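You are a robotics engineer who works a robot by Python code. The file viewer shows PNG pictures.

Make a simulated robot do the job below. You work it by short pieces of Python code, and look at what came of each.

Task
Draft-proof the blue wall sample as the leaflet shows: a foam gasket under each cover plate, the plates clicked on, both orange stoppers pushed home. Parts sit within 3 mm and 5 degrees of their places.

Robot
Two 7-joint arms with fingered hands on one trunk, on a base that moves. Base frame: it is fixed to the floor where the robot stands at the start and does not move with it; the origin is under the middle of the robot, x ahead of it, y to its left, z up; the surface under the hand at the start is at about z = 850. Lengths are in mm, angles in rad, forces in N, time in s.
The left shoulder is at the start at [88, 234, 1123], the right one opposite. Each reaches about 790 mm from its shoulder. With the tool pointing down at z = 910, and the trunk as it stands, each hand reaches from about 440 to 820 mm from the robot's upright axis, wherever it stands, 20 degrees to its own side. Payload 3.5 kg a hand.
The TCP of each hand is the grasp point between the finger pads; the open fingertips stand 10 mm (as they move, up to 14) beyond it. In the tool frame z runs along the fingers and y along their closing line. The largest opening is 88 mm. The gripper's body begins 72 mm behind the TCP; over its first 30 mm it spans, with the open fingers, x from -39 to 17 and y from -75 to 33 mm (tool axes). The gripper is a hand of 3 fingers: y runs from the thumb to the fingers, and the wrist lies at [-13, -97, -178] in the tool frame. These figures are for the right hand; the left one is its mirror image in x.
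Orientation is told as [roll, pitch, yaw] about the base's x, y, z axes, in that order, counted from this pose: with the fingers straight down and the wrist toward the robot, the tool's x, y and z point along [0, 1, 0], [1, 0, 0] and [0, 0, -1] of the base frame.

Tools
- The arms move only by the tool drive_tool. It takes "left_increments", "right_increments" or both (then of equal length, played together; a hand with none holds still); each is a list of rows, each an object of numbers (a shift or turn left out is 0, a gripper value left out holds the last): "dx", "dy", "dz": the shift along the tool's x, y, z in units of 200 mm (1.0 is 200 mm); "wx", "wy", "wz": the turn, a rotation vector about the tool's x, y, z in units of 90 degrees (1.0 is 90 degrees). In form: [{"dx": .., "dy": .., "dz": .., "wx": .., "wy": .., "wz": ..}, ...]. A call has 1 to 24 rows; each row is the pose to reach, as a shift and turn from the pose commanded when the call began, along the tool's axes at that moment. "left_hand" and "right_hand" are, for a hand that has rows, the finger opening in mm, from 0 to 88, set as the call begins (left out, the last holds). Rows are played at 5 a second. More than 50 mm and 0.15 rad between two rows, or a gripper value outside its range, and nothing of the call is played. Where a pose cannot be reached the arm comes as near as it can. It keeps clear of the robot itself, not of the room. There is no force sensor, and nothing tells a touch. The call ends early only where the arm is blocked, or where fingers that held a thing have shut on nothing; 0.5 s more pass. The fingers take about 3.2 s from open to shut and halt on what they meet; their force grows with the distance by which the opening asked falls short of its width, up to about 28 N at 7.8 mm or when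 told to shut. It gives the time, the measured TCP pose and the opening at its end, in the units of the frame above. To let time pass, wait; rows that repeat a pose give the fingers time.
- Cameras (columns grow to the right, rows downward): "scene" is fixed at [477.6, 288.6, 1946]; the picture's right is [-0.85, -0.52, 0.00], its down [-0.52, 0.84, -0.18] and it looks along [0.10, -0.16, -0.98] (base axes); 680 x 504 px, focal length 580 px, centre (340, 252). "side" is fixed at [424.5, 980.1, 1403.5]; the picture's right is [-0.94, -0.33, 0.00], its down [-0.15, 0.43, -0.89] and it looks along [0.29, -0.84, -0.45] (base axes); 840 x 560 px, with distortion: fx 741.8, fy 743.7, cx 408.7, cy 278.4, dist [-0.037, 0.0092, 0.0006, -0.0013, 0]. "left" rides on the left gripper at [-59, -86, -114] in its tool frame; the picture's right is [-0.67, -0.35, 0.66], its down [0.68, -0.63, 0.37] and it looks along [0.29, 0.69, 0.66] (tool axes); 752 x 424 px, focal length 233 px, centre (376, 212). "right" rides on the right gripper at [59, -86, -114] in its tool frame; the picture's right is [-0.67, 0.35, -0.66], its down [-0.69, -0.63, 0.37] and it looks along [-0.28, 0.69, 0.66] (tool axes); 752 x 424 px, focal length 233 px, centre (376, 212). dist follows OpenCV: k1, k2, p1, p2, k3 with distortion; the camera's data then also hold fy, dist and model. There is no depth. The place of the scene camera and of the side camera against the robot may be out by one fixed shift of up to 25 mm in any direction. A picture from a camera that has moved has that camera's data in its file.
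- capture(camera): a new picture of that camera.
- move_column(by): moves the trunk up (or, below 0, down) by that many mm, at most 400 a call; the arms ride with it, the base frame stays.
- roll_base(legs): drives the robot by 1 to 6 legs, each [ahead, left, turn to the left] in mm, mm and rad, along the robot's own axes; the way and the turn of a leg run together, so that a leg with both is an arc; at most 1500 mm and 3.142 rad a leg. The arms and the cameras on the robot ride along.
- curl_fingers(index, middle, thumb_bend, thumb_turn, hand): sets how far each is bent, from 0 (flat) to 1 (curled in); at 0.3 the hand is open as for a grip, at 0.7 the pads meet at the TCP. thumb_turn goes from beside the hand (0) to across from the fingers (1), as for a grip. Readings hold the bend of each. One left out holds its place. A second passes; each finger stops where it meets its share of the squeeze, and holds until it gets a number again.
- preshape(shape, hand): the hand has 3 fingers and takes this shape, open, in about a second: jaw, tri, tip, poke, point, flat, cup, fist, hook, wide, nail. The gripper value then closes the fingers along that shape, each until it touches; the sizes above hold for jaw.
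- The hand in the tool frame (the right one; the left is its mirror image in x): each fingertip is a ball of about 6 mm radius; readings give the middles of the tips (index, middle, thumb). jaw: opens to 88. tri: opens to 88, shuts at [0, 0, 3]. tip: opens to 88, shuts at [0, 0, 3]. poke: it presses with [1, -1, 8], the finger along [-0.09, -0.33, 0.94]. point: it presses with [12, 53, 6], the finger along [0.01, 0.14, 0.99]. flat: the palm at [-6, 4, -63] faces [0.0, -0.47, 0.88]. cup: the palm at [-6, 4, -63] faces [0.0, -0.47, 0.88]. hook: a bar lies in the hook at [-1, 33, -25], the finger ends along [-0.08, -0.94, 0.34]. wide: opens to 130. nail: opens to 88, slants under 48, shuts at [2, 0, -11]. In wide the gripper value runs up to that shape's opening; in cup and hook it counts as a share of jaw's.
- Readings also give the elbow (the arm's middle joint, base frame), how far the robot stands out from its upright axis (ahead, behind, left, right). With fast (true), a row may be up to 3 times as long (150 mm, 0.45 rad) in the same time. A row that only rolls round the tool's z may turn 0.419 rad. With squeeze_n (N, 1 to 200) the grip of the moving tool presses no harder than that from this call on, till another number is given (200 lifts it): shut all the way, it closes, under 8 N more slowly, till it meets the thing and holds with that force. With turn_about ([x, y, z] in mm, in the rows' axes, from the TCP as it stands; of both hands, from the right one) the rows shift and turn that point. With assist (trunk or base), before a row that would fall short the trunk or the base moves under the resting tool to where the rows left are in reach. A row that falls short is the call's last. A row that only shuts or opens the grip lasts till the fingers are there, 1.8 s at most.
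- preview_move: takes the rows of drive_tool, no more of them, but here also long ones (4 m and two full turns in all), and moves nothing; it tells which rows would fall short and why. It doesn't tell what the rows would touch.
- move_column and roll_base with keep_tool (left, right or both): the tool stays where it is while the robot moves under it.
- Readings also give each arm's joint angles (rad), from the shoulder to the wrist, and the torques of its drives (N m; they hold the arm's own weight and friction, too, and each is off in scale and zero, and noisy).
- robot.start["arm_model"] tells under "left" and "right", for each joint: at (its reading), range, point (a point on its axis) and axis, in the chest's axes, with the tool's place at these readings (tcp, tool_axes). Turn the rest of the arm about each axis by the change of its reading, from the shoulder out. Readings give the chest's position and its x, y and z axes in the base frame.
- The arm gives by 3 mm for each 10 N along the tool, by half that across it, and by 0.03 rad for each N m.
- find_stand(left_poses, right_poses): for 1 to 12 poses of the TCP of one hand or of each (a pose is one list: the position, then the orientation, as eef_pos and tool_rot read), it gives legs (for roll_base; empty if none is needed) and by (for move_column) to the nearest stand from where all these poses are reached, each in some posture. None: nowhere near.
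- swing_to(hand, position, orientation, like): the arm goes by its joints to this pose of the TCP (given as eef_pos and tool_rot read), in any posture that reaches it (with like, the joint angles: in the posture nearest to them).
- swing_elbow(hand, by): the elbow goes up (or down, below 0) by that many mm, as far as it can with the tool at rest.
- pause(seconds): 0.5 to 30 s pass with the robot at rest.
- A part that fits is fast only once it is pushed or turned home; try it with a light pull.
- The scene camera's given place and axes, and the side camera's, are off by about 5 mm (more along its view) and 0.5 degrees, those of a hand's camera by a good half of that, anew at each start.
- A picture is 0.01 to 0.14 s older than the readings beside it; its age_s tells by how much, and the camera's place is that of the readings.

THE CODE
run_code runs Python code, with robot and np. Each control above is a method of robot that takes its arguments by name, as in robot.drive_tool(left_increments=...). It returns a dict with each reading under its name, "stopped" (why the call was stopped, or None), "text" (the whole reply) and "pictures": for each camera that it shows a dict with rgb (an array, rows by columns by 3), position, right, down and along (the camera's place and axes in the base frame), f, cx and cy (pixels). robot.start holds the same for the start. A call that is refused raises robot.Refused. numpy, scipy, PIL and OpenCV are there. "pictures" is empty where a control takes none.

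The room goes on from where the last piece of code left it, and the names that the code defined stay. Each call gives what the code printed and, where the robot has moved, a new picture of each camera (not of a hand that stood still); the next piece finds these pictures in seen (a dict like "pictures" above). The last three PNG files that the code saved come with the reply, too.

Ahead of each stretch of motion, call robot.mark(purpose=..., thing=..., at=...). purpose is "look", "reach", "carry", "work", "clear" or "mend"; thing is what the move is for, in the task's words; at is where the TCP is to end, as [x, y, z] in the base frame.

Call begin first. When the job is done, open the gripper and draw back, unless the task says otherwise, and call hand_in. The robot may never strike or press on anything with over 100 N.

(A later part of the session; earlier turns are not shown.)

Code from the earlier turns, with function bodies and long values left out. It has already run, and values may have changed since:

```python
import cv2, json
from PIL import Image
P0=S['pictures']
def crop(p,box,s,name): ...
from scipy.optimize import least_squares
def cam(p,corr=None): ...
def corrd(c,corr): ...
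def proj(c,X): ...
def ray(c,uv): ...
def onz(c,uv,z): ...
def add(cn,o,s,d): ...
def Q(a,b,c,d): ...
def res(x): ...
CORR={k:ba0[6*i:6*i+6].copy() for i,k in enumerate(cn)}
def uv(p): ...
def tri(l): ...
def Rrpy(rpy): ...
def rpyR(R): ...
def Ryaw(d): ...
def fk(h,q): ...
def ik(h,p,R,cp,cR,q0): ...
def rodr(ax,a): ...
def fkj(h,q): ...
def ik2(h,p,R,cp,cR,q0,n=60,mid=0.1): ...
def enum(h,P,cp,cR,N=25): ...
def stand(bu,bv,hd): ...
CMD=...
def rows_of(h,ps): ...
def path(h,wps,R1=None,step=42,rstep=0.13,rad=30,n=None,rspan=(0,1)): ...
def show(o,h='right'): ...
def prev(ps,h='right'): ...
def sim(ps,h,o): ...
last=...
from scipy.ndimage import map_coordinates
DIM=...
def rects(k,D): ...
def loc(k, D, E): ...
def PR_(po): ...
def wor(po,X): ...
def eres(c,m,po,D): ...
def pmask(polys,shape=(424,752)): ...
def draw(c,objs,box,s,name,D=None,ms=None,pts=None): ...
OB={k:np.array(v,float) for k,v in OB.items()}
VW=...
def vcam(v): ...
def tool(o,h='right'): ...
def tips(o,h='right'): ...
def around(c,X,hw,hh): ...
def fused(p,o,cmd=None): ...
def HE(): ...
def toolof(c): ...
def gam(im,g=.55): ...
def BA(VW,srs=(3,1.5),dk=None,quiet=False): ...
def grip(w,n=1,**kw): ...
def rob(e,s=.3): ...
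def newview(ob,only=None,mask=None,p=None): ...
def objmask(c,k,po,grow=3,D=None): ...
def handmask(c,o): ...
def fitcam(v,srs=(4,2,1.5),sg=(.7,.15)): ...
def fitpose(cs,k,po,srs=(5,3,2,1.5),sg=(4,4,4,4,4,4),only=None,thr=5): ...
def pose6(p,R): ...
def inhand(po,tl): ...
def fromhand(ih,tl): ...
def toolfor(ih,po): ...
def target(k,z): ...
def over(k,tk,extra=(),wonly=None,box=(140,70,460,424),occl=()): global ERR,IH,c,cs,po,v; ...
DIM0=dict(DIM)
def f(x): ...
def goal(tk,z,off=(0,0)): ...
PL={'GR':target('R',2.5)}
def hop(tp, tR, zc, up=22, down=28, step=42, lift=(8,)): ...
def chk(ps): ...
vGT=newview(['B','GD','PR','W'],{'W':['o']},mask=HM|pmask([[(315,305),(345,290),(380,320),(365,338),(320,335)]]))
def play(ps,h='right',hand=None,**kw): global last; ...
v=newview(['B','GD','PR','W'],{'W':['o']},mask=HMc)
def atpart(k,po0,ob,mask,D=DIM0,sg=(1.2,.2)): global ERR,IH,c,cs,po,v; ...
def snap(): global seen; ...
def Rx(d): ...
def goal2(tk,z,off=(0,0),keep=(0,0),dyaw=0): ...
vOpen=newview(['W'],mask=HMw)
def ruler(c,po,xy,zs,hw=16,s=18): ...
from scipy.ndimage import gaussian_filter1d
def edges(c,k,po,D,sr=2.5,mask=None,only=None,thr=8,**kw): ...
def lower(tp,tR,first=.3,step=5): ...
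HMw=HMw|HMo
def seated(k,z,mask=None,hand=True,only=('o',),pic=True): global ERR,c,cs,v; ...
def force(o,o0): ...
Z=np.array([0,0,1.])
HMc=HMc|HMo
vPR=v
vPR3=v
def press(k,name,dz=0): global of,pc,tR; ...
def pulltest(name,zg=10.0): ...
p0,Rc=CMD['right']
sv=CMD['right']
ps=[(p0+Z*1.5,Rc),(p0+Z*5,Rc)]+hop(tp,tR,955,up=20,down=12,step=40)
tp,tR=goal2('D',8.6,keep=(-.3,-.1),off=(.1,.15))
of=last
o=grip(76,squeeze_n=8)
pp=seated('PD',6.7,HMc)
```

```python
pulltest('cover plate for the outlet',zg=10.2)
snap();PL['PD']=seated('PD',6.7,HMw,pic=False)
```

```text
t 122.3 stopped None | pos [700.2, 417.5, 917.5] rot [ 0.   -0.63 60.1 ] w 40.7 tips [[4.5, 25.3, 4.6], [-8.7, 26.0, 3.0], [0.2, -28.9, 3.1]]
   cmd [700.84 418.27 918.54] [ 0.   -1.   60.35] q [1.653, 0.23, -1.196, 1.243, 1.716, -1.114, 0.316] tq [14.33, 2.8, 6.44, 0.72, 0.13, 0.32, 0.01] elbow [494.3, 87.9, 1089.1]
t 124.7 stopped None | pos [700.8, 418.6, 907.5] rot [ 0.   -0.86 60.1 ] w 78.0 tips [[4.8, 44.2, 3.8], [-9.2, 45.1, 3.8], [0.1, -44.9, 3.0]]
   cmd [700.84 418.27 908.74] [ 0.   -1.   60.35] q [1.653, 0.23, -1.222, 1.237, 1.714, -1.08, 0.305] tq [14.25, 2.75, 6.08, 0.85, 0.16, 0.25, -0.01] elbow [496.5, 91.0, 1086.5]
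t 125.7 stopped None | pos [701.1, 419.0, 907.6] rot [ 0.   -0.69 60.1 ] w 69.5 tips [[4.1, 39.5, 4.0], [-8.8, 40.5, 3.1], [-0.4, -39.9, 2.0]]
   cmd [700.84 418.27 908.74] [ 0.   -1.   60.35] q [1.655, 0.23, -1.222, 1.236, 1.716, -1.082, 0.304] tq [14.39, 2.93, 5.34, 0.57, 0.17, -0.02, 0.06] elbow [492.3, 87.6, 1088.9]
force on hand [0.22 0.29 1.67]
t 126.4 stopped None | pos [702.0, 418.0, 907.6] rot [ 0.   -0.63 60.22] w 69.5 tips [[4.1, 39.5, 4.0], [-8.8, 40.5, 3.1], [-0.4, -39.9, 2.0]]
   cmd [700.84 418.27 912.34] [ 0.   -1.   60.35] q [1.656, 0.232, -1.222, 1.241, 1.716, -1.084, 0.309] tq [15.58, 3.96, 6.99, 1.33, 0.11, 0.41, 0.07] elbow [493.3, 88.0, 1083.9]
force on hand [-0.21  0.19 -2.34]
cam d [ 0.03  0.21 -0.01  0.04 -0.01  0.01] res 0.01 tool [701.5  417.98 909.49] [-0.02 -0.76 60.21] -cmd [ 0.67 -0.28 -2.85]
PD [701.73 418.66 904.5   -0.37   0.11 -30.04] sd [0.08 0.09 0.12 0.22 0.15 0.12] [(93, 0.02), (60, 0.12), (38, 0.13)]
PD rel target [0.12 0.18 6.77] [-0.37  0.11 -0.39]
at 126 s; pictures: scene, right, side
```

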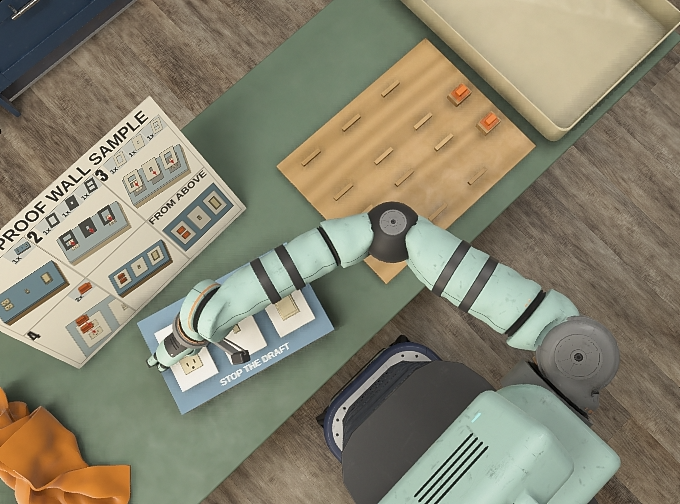

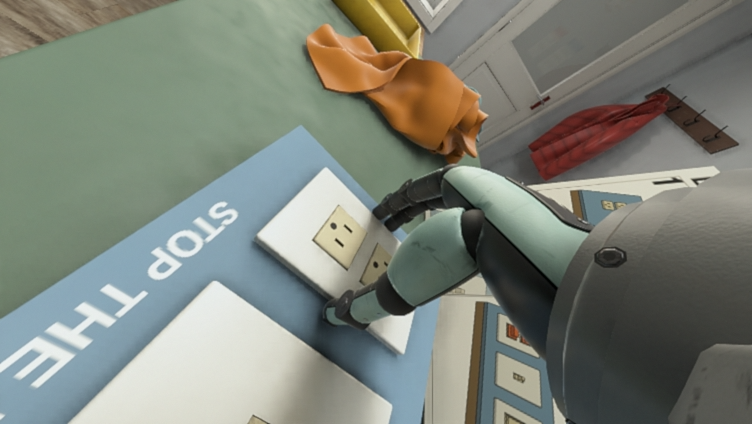

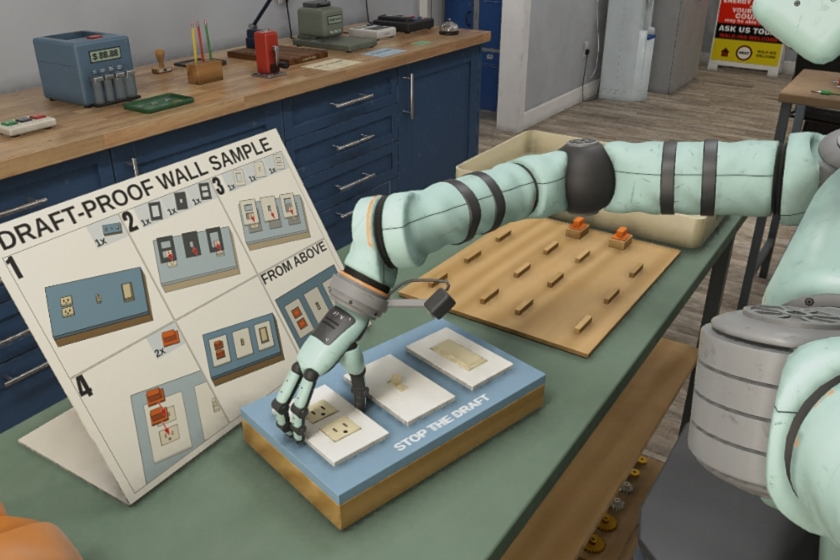

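```python
vPD2=v
def rectify(c,po,z,xr,yr,s=14,g=1.):
    xs=np.arange(xr[1],xr[0],-1/s);ys=np.arange(yr[1],yr[0],-1/s);X_,Y_=np.meshgrid(xs,ys,indexing='ij')
    p=proj(c,wor(po,np.stack([X_,Y_,np.full_like(X_,z)],-1))).astype(np.float32)-.5
    im=cv2.remap(gam(c['rgb'],g),p[...,0],p[...,1],cv2.INTER_CUBIC)
    for x in range(int(np.ceil(xr[0]/5))*5,int(xr[1])+1,5):
        for y in range(int(np.ceil(yr[0]/5))*5,int(yr[1])+1,5):
            cv2.circle(im,(int((yr[1]-y)*s),int((xr[1]-x)*s)),3 if x==0 and y==0 else 1,(255,0,0) if x==0 or y==0 else (0,0,255),-1)
    return im
T1=target('1',0);T2=target('2',0)
r_=(-20,20)
Image.fromarray(np.vstack([np.hstack([rectify(vcam(VW[2]),T1,8.3,r_,r_),rectify(vcam(VW[5]),T1,8.3,r_,r_)]),np.hstack([rectify(vcam(VW[2]),T2,8.3,r_,r_),rectify(vcam(vOpen),T2,8.3,r_,r_)])])).save('a.png')
Image.fromarray(np.hstack([cv2.resize(gam(x['p']['rgb'][310:405,395:485],.8),None,fx=7,fy=7,interpolation=cv2.INTER_CUBIC) for x in (vPR,vPR3)])).save('b.png')
crop(P0['side'],(125,320,235,480),8,'c.png')
```

```text
at 126 s; pictures: a.png, b.png, c.png
```

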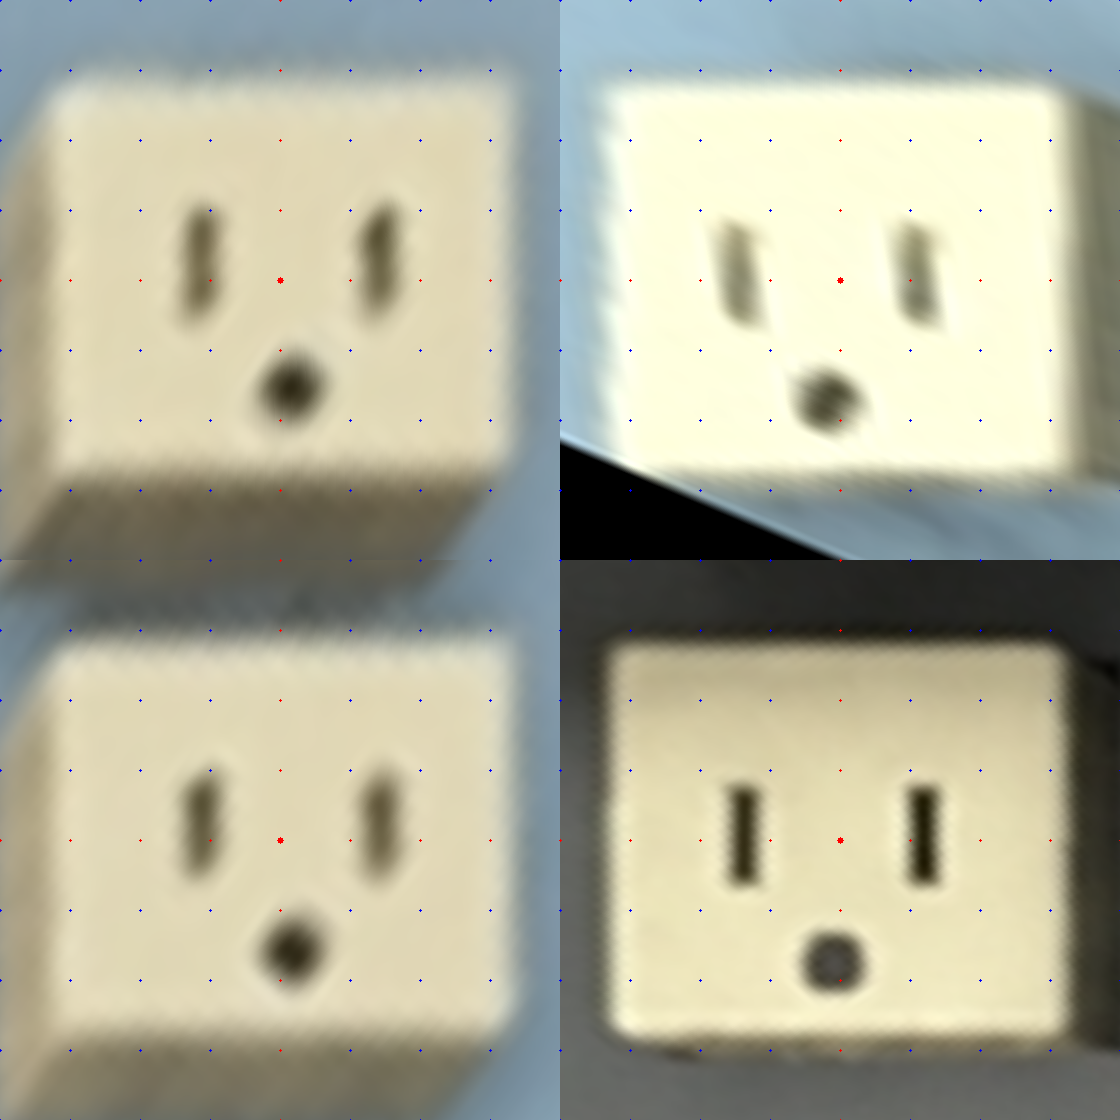

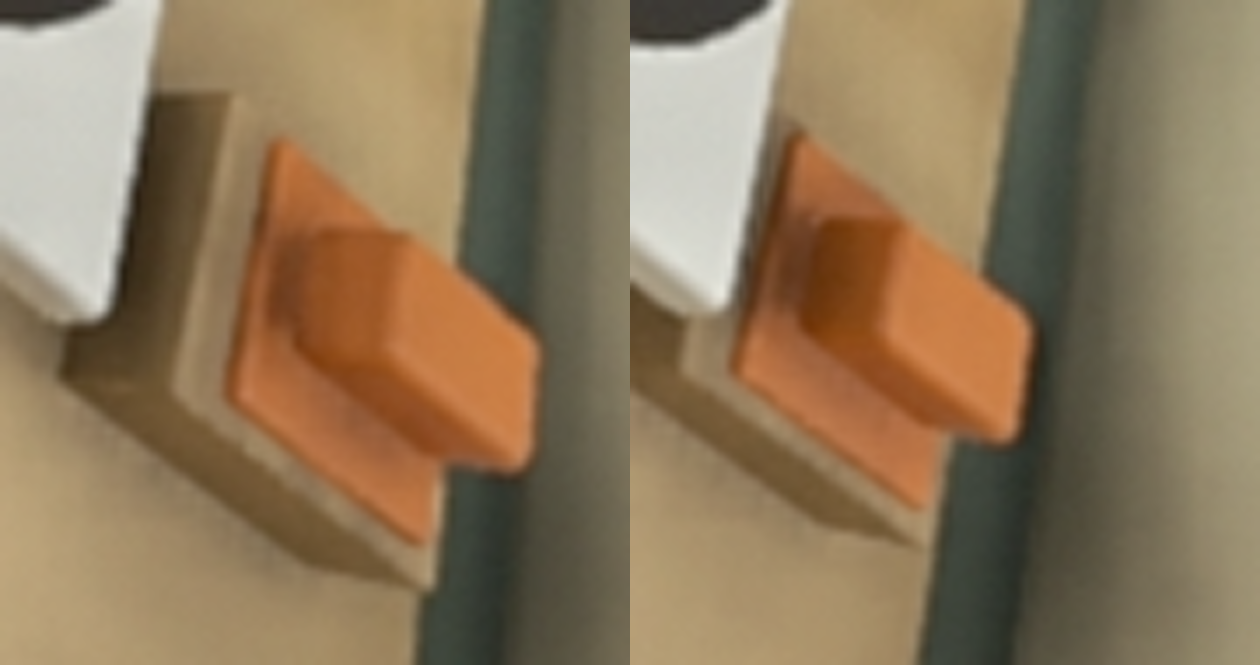

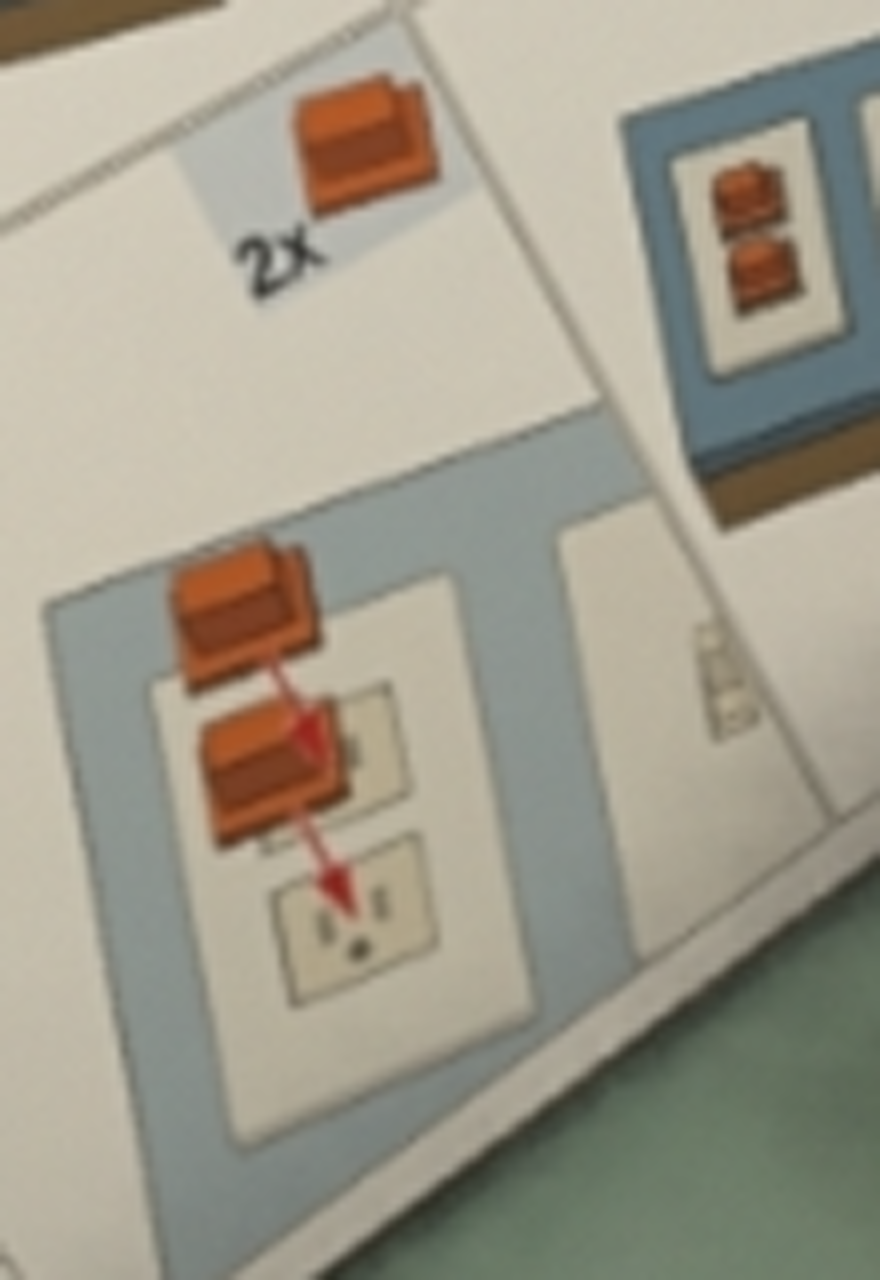

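```python
cV=vcam(vPR);cS=vcam(VW[2]);cR0_=vcam(VW[4]);cSc=vcam(VW[0]);cV3=vcam(vPR3)
SG={'FL':(1,1),'NL':(-1,1),'NR':(-1,-1),'FR':(1,-1)}
ob=[]
def A_(c,o,s,k,part,d):
    for kk,p in d.items(): ob.append((c,k,part,SG[kk],np.array(o)+np.array(p)/s))
A_(cV,(395,310),7,0,'f',dict(FL=(280,135),NL=(235,398),NR=(420,545)));A_(cV,(395,310),7,0,'k',dict(FL=(412,231),NL=(385,350),NR=(522,476),FR=(545,343)))
A_(cV3,(395,310),7,0,'f',dict(FL=(170,130),NL=(108,368),NR=(292,510)));A_(cV3,(395,310),7,0,'k',dict(FL=(272,218),NL=(252,325),NR=(385,448),FR=(407,322)))
A_(cS,(560,208),14,0,'k',dict(FL=(190,180),NL=(272,197),NR=(345,137),FR=(262,118)));A_(cS,(560,208),14,0,'f',dict(FL=(120,262),NL=(295,300),NR=(385,220)))
A_(cS,(560,208),14,1,'k',dict(FL=(795,318),NL=(878,335),NR=(945,272),FR=(860,255)));A_(cS,(560,208),14,1,'f',dict(FL=(720,402),NL=(900,447),NR=(985,370)))
A_(cR0_,(255,240),12,1,'f',dict(NL=(228,690),NR=(357,872),FL=(372,568)));A_(cR0_,(255,240),12,1,'k',dict(NL=(318,668),NR=(415,803),FR=(498,740)))
A_(cR0_,(255,240),12,0,'f',dict(NL=(683,322),NR=(795,478),FL=(785,232)))
def f(x):
    r=[]
    for c,k,part,sg,p in ob:
        po=np.r_[x[3*k:3*k+2],x[6],0,0,x[3*k+2]];L,W,H=(x[7],x[8],0) if part=='f' else x[9:12]
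        r.append(proj(c,wor(po,[sg[0]*L/2,sg[1]*W/2,H]))-p)
    return np.concatenate(r)
s=least_squares(f,[533,-267,-16,456,-246,-16,875,24,28,11,22,14]);print(s.x,np.std(s.fun))
x=s.x;OB['S1']=np.r_[x[0:2],x[6],0,0,-16.3];OB['S2']=np.r_[x[3:5],x[6],0,0,-16.3]
for D in (DIM,DIM0):D.update(sL=x[7],sW=x[8],sT=2.5,kL=x[9],kW=x[10],kH=x[11])
draw(cV,[('S1',OB['S1'])],(395,310,485,405),8,'a.png')
for tk in '21':
    T=target(tk,22)[:3];S_=OB['S2' if tk=='2' else 'S1'][:3]
    print(robot.preview_move(right_increments=rows_of('right',[(CMD['right'][0]+Z*45,CMD['right'][1]),(S_+Z*75,Ryaw(-16.3)),(S_+Z*11,Ryaw(-16.3)),(S_+Z*80,Ryaw(-16.3)),(T+Z*40,Ryaw(-29.65)),(T-Z*10,Ryaw(-29.65))]))['text'])
```

```text
[ 531.74 -267.03  -16.96  455.17 -245.09  -15.94  875.54   23.22   29.27   10.86   22.07   12.48] 0.49009826982332416
every row is in reach
right fingertips at the last pose, as now bent (base frame): [[722.0, 413.0, 904.0], [715.0, 400.0, 905.0], [650.0, 448.0, 905.0]]
every row is in reach
right fingertips at the last pose, as now bent (base frame): [[756.0, 393.0, 904.0], [749.0, 381.0, 905.0], [684.0, 429.0, 905.0]]
at 126 s; pictures: scene, side, a.png
```

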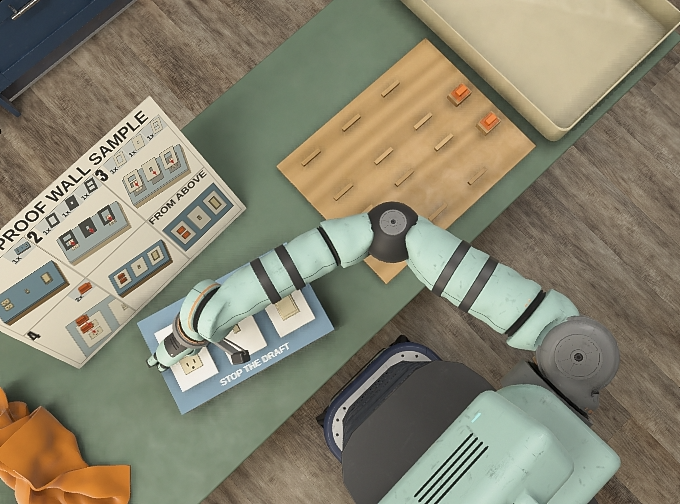

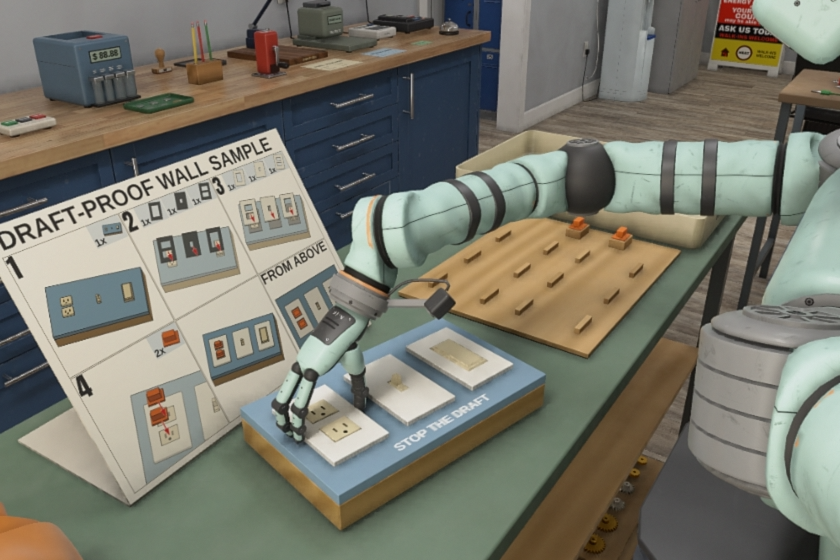

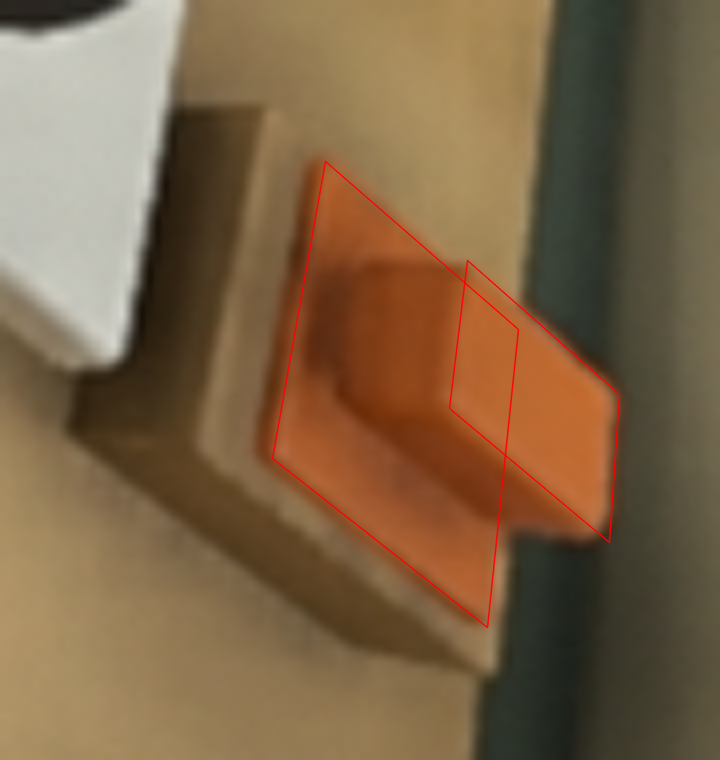

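```python
robot.mark(purpose='clear',thing='cover plate for the outlet',at=[701,418,930])
p0,Rc=CMD['right']
o=play([(p0,Rc),(p0,Rc),(p0+Z*4,Rc),(p0+Z*14,Rc)],hand=78,squeeze_n=200)
tR=Ryaw(-16.3);tp=OB['S2'][:3]+Z*11.3+tR[:,0]*1.5
ps=hop(tp,tR,965,up=12,down=30,step=48);chk(ps)
robot.mark(purpose='reach',thing='first orange stopper',at=tp.tolist())
o=play(ps,hand=26)
snap();v=newview(['B'],mask=HMc);c=fitcam(v);cs=cam(seen['side'],CORR['side'])
draw(c,[('S2',OB['S2']),('S1',OB['S1'])],(320,200,430,310),9,'a.png')
draw(cs,[('S2',OB['S2'])],around(cs,OB['S2'][:3],40,30),12,'b.png')
```

```text
t 128.2 stopped None | pos [701.9, 418.5, 925.7] rot [ 0.   -0.86 60.1 ] w 78.7 tips [[4.9, 44.6, 3.3], [-8.7, 44.8, 3.2], [0.1, -45.8, 2.3]]
   cmd [700.84 418.27 926.34] [ 0.   -1.   60.35] q [1.681, 0.243, -1.206, 1.246, 1.742, -1.108, 0.321] tq [14.66, 2.96, 6.28, 0.66, 0.16, 0.25, -0.02] elbow [497.6, 89.0, 1094.4]
22 every row is in reach
t 133.7 stopped None | pos [456.7, -244.4, 887.3] rot [ -0.34   0.17 -16.1 ] w 24.8 tips [[4.5, 18.8, 3.7], [-8.8, 17.8, 3.2], [0.0, -19.8, 3.6]]
   cmd [ 455.6  -243.65  886.84] [  0.    0.  -16.3] q [1.124, 2.03, -1.457, 1.941, 1.672, -0.44, 0.45] tq [5.33, 7.88, 5.66, -0.92, 0.03, 0.17, 0.04] elbow [119.0, -167.8, 1214.8]
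cam d [ 0.08  0.34 -0.79  0.02 -0.01  0.02] res 0.1 tool [ 455.38 -244.05  887.7 ] [ -0.25   0.11 -16.16] -cmd [-0.21 -0.41  0.86]
at 134 s; pictures: scene, right, side, a.png, b.png
```

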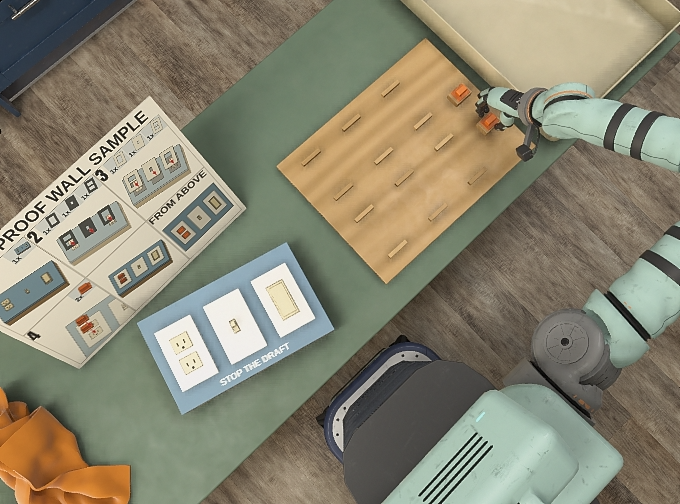

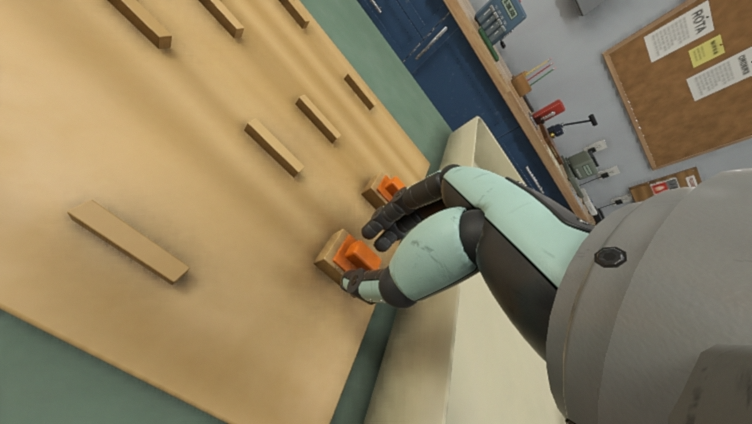

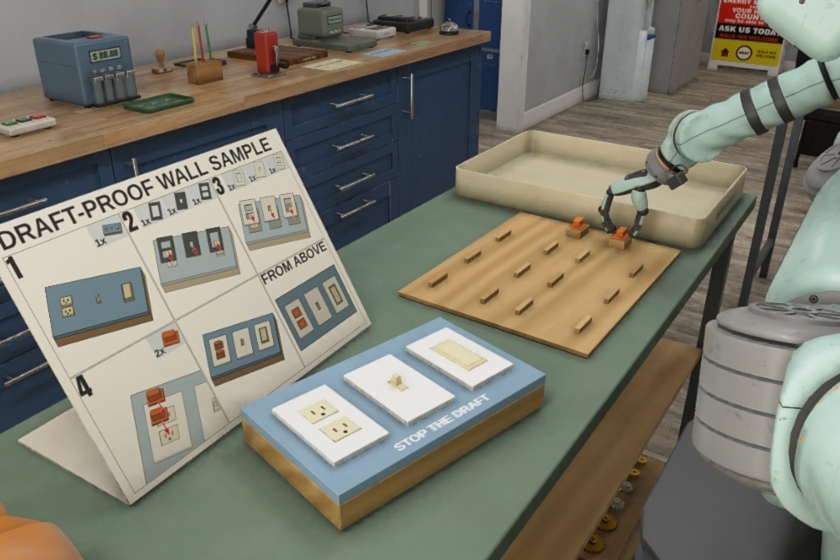

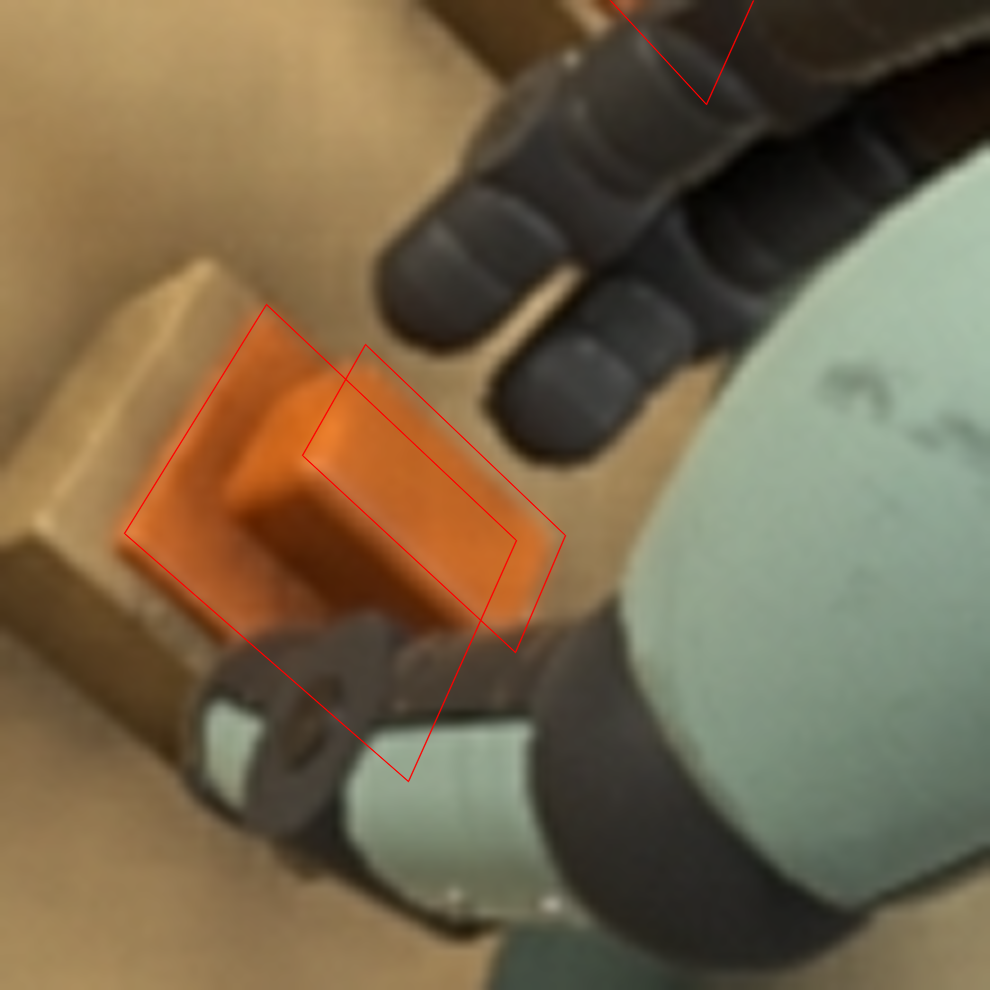

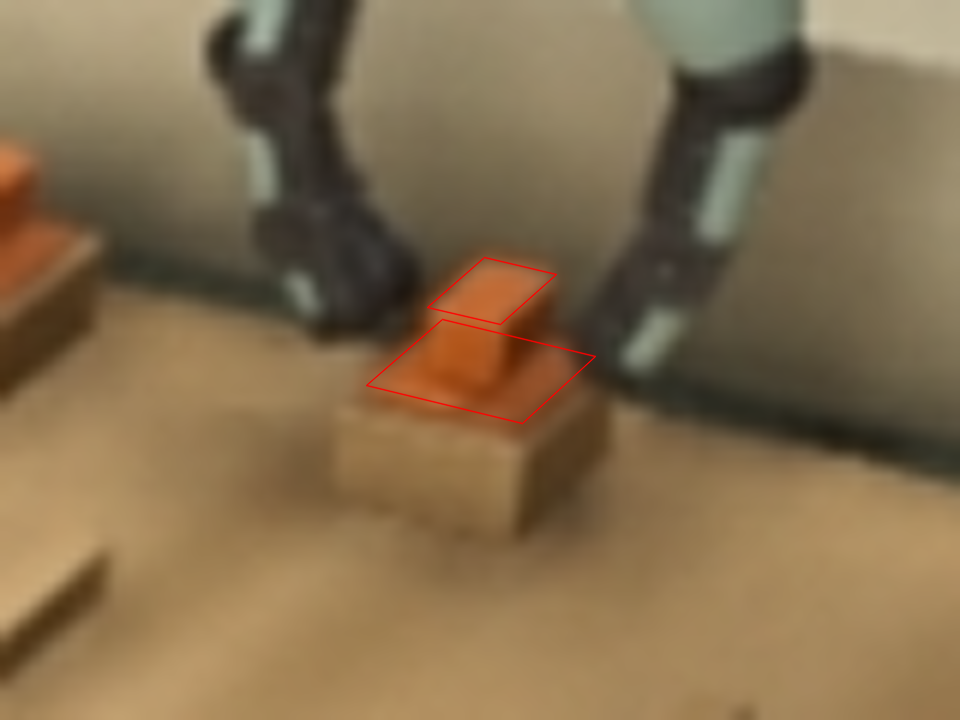

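```python
vS2a=v;seenS2a=dict(seen);o0=last
tp=CMD['right'][0]-Z*1.2
o=play([(tp,tR)]*4,hand=0,squeeze_n=10);force(o,o0)
HMs=HMc|pmask([[(345,225),(385,215),(400,260),(345,262)]])
snap();v=newview(['B'],mask=HMs);c=fitcam(v);cs=cam(seen['side'],CORR['side'])
draw(c,[('S2',OB['S2'])],(320,200,430,310),9,'a.png')
draw(cs,[('S2',OB['S2'])],around(cs,OB['S2'][:3],40,30),12,'b.png')
```

```text
t 134.9 stopped None | pos [457.2, -243.8, 886.9] rot [ -0.23   0.06 -16.1 ] w 9.7 tips [[5.3, 10.1, 3.9], [-9.1, 11.6, 3.3], [-0.3, -12.0, 1.6]]
   cmd [ 455.6  -243.65  885.64] [  0.    0.  -16.3] q [1.122, 2.028, -1.459, 1.943, 1.665, -0.431, 0.454] tq [4.12, 8.31, 4.55, -0.94, 0.09, -0.15, -0.06] elbow [120.6, -166.3, 1212.7]
force on hand [ 1.93 -0.04  0.96]
cam d [ 0.02  0.38 -0.56  0.03  0.    0.07] res 0.01 tool [ 455.83 -243.64  886.74] [ -0.22   0.09 -16.14] -cmd [0.24 0.   1.1 ]
at 135 s; pictures: scene, right, side, a.png, b.png
```

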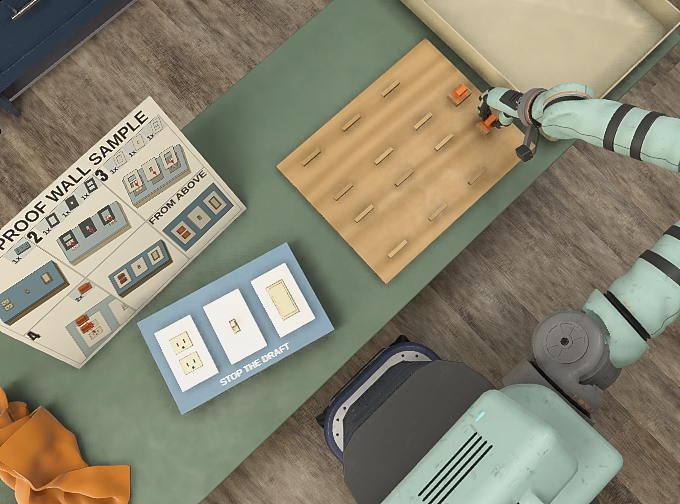

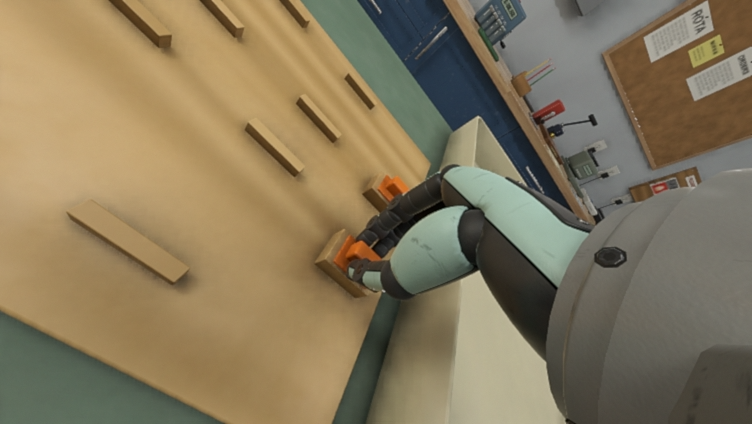

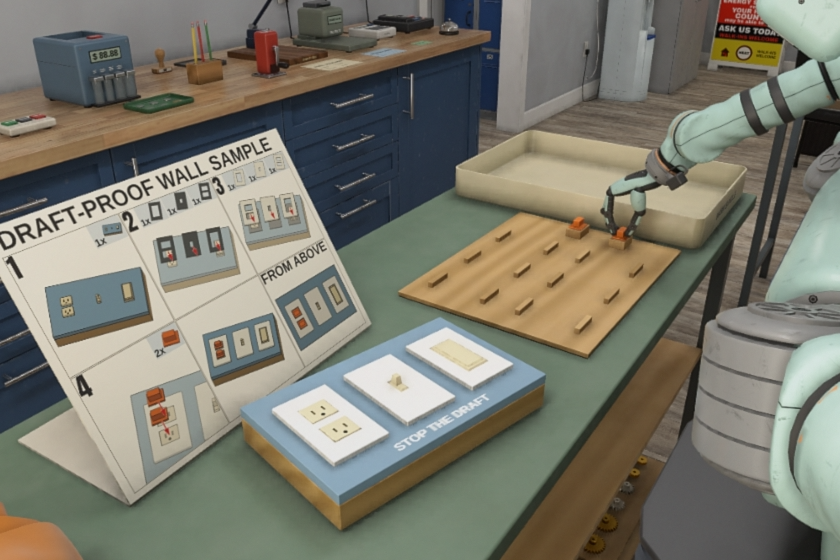

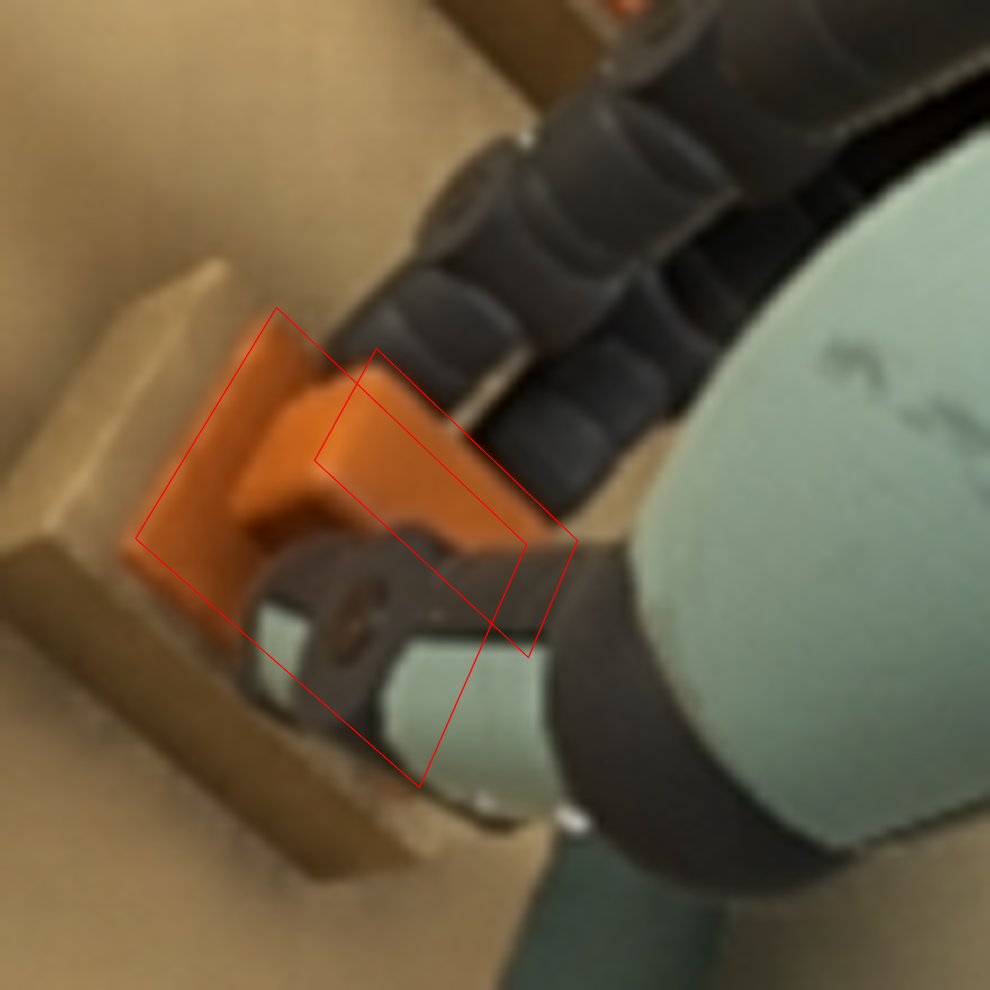

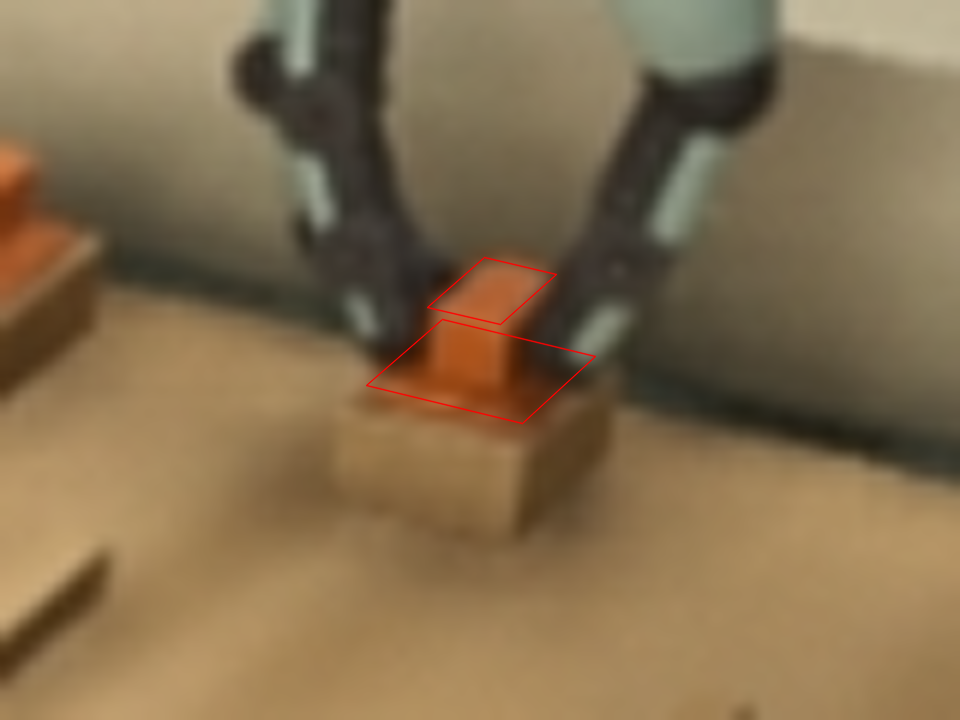

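```python
vS2b=v;seenS2b=dict(seen)
from scipy.spatial import ConvexHull
SD=dict(L=24.,W=30.,T=2.,kL=11.,kW=22.,kH=12.,r1=.6,r2=1.5)
SB=np.array([[a,b,cz] for a in(-1,1) for b in(-1,1) for cz in(-1,1)],float)
def sboxes(D): return [(SB*[D['L']/2-D['r1'],D['W']/2-D['r1'],D['T']/2-D['r1']]+[0,0,-D['T']/2],D['r1']),(SB*[D['kL']/2-D['r2'],D['kW']/2-D['r2'],(D['kH']-D['r2'])/2]+[0,0,(D['kH']-D['r2'])/2],D['r2'])]
def sd2(c,po,D,q):
    out=[]
    for B,r in sboxes(D):
        Xw=wor(po,B);P=proj(c,Xw);P=P[ConvexHull(P).vertices];e=np.roll(P,-1,0)-P
        d=q[:,None]-P[None];t=np.clip((d*e).sum(2)/(e*e).sum(1),0,1);ds=np.linalg.norm(d-t[...,None]*e,axis=2).min(1)
        ins=((e[:,0]*d[...,1]-e[:,1]*d[...,0])>0).all(1)
        out.append(np.where(ins,-ds,ds)-r*c['f']/((Xw.mean(0)-c['t'])@c['R'][2]))
    return np.min(out,0)
def scont(c,po,D,mask=None,sr=2,thr=7,ch=(1,-1,0),darkok=False):
    pts=[]
    for B,r in sboxes(D):
        Xw=wor(po,B);P=proj(c,Xw);P=P[ConvexHull(P).vertices];e=np.roll(P,-1,0)-P;rp=r*c['f']/((Xw.mean(0)-c['t'])@c['R'][2])
        for p,ee in zip(P,e):
            l=np.linalg.norm(ee);n=np.array([ee[1],-ee[0]])/l
            for s in np.arange(1.5,l-1.49,1.2):pts.append(np.r_[p+ee/l*s+n*rp,n])
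    pts=np.array(pts);p,n=pts[:,:2],pts[:,2:]
    ok=(abs(sd2(c,po,D,p))<.05)&(sd2(c,po,D,p+n*2)>1.7)
    H,Wd=c['rgb'].shape[:2];ok&=(p[:,1]<H-4)
    if mask is not None: ok&=~mask[np.clip(p[:,1].astype(int),0,H-1),p[:,0].astype(int)]
    p,n=p[ok],n[ok];im=c['rgb'].astype(float)@np.array(ch,float);d=np.arange(-sr-1.5,sr+1.51,.1);t=np.c_[-n[:,1],n[:,0]];pr=0
    for a in(-.7,0,.7):
        q=p[:,None]+d[None,:,None]*n[:,None]+a*t[:,None]-.5;pr=pr+map_coordinates(im,[q[...,1],q[...,0]],order=3)/3
    g=-gaussian_filter1d(pr,6,axis=1,order=1)[:,15:-15]*10;d=d[15:-15];j=g.argmax(1);ok=(g.max(1)>thr)&(j>0)&(j<len(d)-1)
    return (p+d[j][:,None]*n)[ok]
def sdraw(c,po,D,q=None,hw=30,s=9,g=.8):
    b=around(c,wor(po,[0,0,3]),hw,hw);im=cv2.resize(gam(c['rgb'][b[1]:b[3],b[0]:b[2]],g),None,fx=s,fy=s,interpolation=cv2.INTER_CUBIC)
    yy,xx=np.mgrid[:im.shape[0],:im.shape[1]];sd=sd2(c,po,D,np.c_[(xx.ravel()+.5)/s+b[0],(yy.ravel()+.5)/s+b[1]]).reshape(xx.shape)
    im[abs(sd)<.5/s]=(0,0,255)
    for p in (q if q is not None else []):cv2.circle(im,tuple(((p-b[:2])*s).astype(int).tolist()),1,(0,255,0),-1)
    return im
thumbA=pmask([[(338,272),(346,268),(362,265),(386,266),(395,250),(440,250),(440,310),(338,310)]])
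thumbB=pmask([[(345,266),(352,258),(366,256),(378,258),(392,255),(440,250),(440,310),(360,300),(345,276)]])
SV=[(cV,'S1',None),(cV3,'S1',None),(vcam(vS2a),'S2',thumbA),(cS,'S1',None),(cS,'S2',None),(cR0_,'S1',None),(cR0_,'S2',None),(cSc,'S1',None),(cSc,'S2',None),(vcam(VW[5]),'S2',None),(vcam(vGT),'S2',None)]
dk=['L','W','T','kL','kW','kH']
for sr in (3,2,1.5):
    Q_=[scont(c_,OB[k],SD,m,sr) for c_,k,m in SV]
    def f(x):
        D=dict(SD);D.update(zip(dk,x[7:13]));O={'S1':np.r_[x[:2],x[6],0,0,x[2]],'S2':np.r_[x[3:5],x[6],0,0,x[5]]};sh=x[13:].reshape(-1,2)
        return np.concatenate([rob(sd2(c_,O[k],D,q+s_),.4) for (c_,k,m),q,s_ in zip(SV,Q_,sh) if len(q)]+[(x[[2,5]]+16.3)/.5,[(x[9]-2)/.5],sh.ravel()/.25])
    s=least_squares(f,np.r_[OB['S1'][[0,1,5]],OB['S2'][[0,1,5]],OB['S1'][2],[SD[k] for k in dk],np.zeros(2*len(SV))]);x=s.x
    OB['S1']=np.r_[x[:2],x[6],0,0,x[2]];OB['S2']=np.r_[x[3:5],x[6],0,0,x[5]];SD.update(zip(dk,x[7:13]))
print(OB['S1'],OB['S2'],SD,np.sqrt(np.diag(np.linalg.inv(s.jac.T@s.jac)))[:13],x[13:])
ims=[sdraw(c_,OB[k],SD,q,hw=(36 if i<3 else 18),s=(6 if i<3 else 12)) for i,((c_,k,m),q) in enumerate(zip(SV,Q_))]
Image.fromarray(np.vstack([np.hstack(ims[:3]),np.hstack([ims[4],ims[6],ims[8]])])).save('a.png')
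print(inhand(OB['S2'],toolof(vcam(vS2b)))[0])
```

```text
[ 531.58 -267.16  876.46    0.      0.    -16.17] [ 454.75 -244.58  876.46    0.      0.    -16.18] {'L': np.float64(23.801057324335105), 'W': np.float64(29.984754273674355), 'T': np.float64(2.160020157876802), 'kL': np.float64(12.04521924788378), 'kW': np.float64(22.891907399802488), 'kH': np.float64(11.909373866248187), 'r1': 0.6, 'r2': 1.5} [0.14 0.43 0.37 0.21 0.23 0.34 0.4  0.23 0.44 0.35 0.3  0.77 0.32] [ 0.15  0.17 -0.16 -0.24 -0.05 -0.19  0.07 -0.04  0.07  0.05 -0.08  0.11 -0.15  0.14 -0.02  0.03  0.03  0.03 -0.12  0.11  0.03  0.1 ]
[-1.16 -0.76 10.28]
at 135 s; pictures: a.png
```

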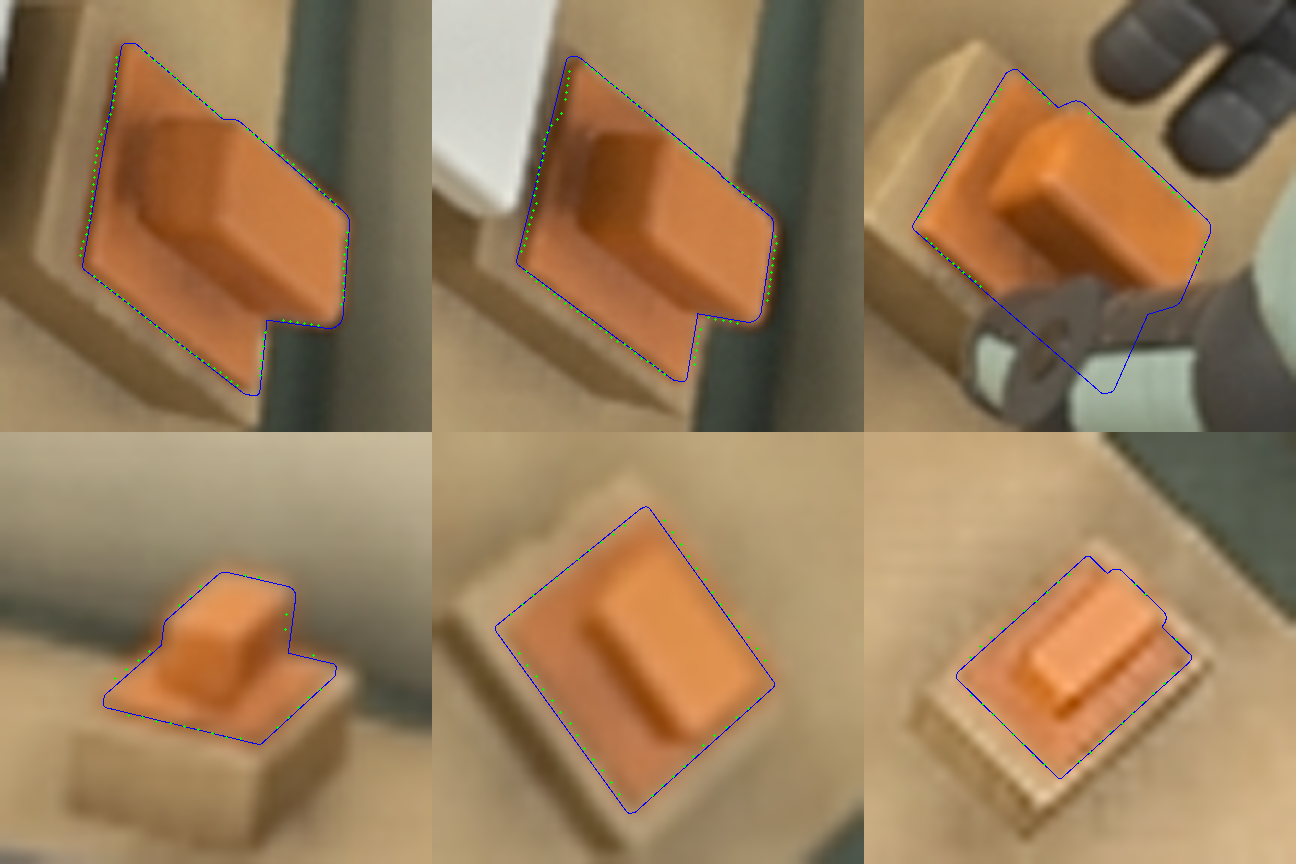

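```python
SD.update(L=24.,W=30.,T=2.,kL=12.,kW=22.4,kH=12.)
def sfit(vs,po,sg,srs=(3,2,1.5),ch=(1,-1,0)):
    po0=np.array(po,float);po=po0.copy();Rl=PR_(po0)
    for sr in srs:
        Q_=[scont(c_,po,SD,m,sr,ch=ch) for c_,m in vs]
        s=least_squares(lambda x:np.concatenate([rob(sd2(c_,x,SD,q),.3)*1.5 for (c_,m),q in zip(vs,Q_) if len(q)]+[np.r_[Rl.T@(x-po0)[:3],(x-po0)[3:]]/sg]),po);po=s.x
    print('S',po,'sd',np.sqrt(np.diag(np.linalg.inv(s.jac.T@s.jac))),[(len(q),float(np.median(abs(sd2(c_,po,SD,q))).round(2)) if len(q) else 0) for (c_,m),q in zip(vs,Q_)])
    return po,Q_
po,Q_=sfit([(vcam(vS2b),thumbB)],OB['S2'],[.4,.4,.1,.5,.5,1]);IH=inhand(po,toolof(vcam(vS2b)));print(IH[0]);IHS=IH
im0=sdraw(vcam(vS2b),po,SD,Q_[0])
robot.mark(purpose='carry',thing='first orange stopper',at=target('2',21.3)[:3].tolist())
p0,Rc=CMD['right']
o=play([(p0+Z*z,Rc) for z in (2.5,7,13,20,27)]);force(o,o0)
snap();v=newview(['B'],mask=HMs);c=fitcam(v);cs=cam(seen['side'],CORR['side'])
po,Q_=sfit([(c,thumbB)],fromhand(IH,toolof(c)),[.5,.3,.3,2,4,2]);print(inhand(po,toolof(c))[0])
Image.fromarray(np.hstack([im0,sdraw(c,po,SD,Q_[0])])).save('a.png')
Image.fromarray(sdraw(cs,po,SD,hw=24,s=20)).save('b.png')
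```

```text
S [ 454.44 -244.59  876.47   -0.26    0.15  -15.56] sd [0.12 0.1  0.1  0.47 0.48 0.51] [(61, 0.18)]
[-1.26 -1.06 10.28]
t 136.2 stopped None | pos [455.1, -244.8, 912.4] rot [ -0.34   0.17 -16.1 ] w 9.8 tips [[5.3, 8.5, 3.0], [-8.8, 10.0, 2.2], [-0.1, -11.2, 2.7]]
   cmd [ 455.6  -243.65  912.64] [  0.    0.  -16.3] q [1.15, 2.072, -1.417, 1.953, 1.78, -0.508, 0.396] tq [5.11, 6.64, 5.51, -1.39, 0.15, 0.28, -0.01] elbow [112.2, -160.8, 1221.5]
force on hand [-2.33  0.66  2.62]
cam d [-0.09  0.3  -0.43  0.04  0.    0.09] res 0.12 tool [ 454.51 -244.13  912.8 ] [ -0.26   0.13 -16.15] -cmd [-1.08 -0.48  0.16]
S [ 453.13 -245.51  902.89   -2.43    3.78  -13.7 ] sd [0.19 0.17 0.25 1.12 0.89 0.77] [(59, 0.1)]
[-1.67 -0.92  9.92]
at 136 s; pictures: scene, right, side, a.png, b.png
```

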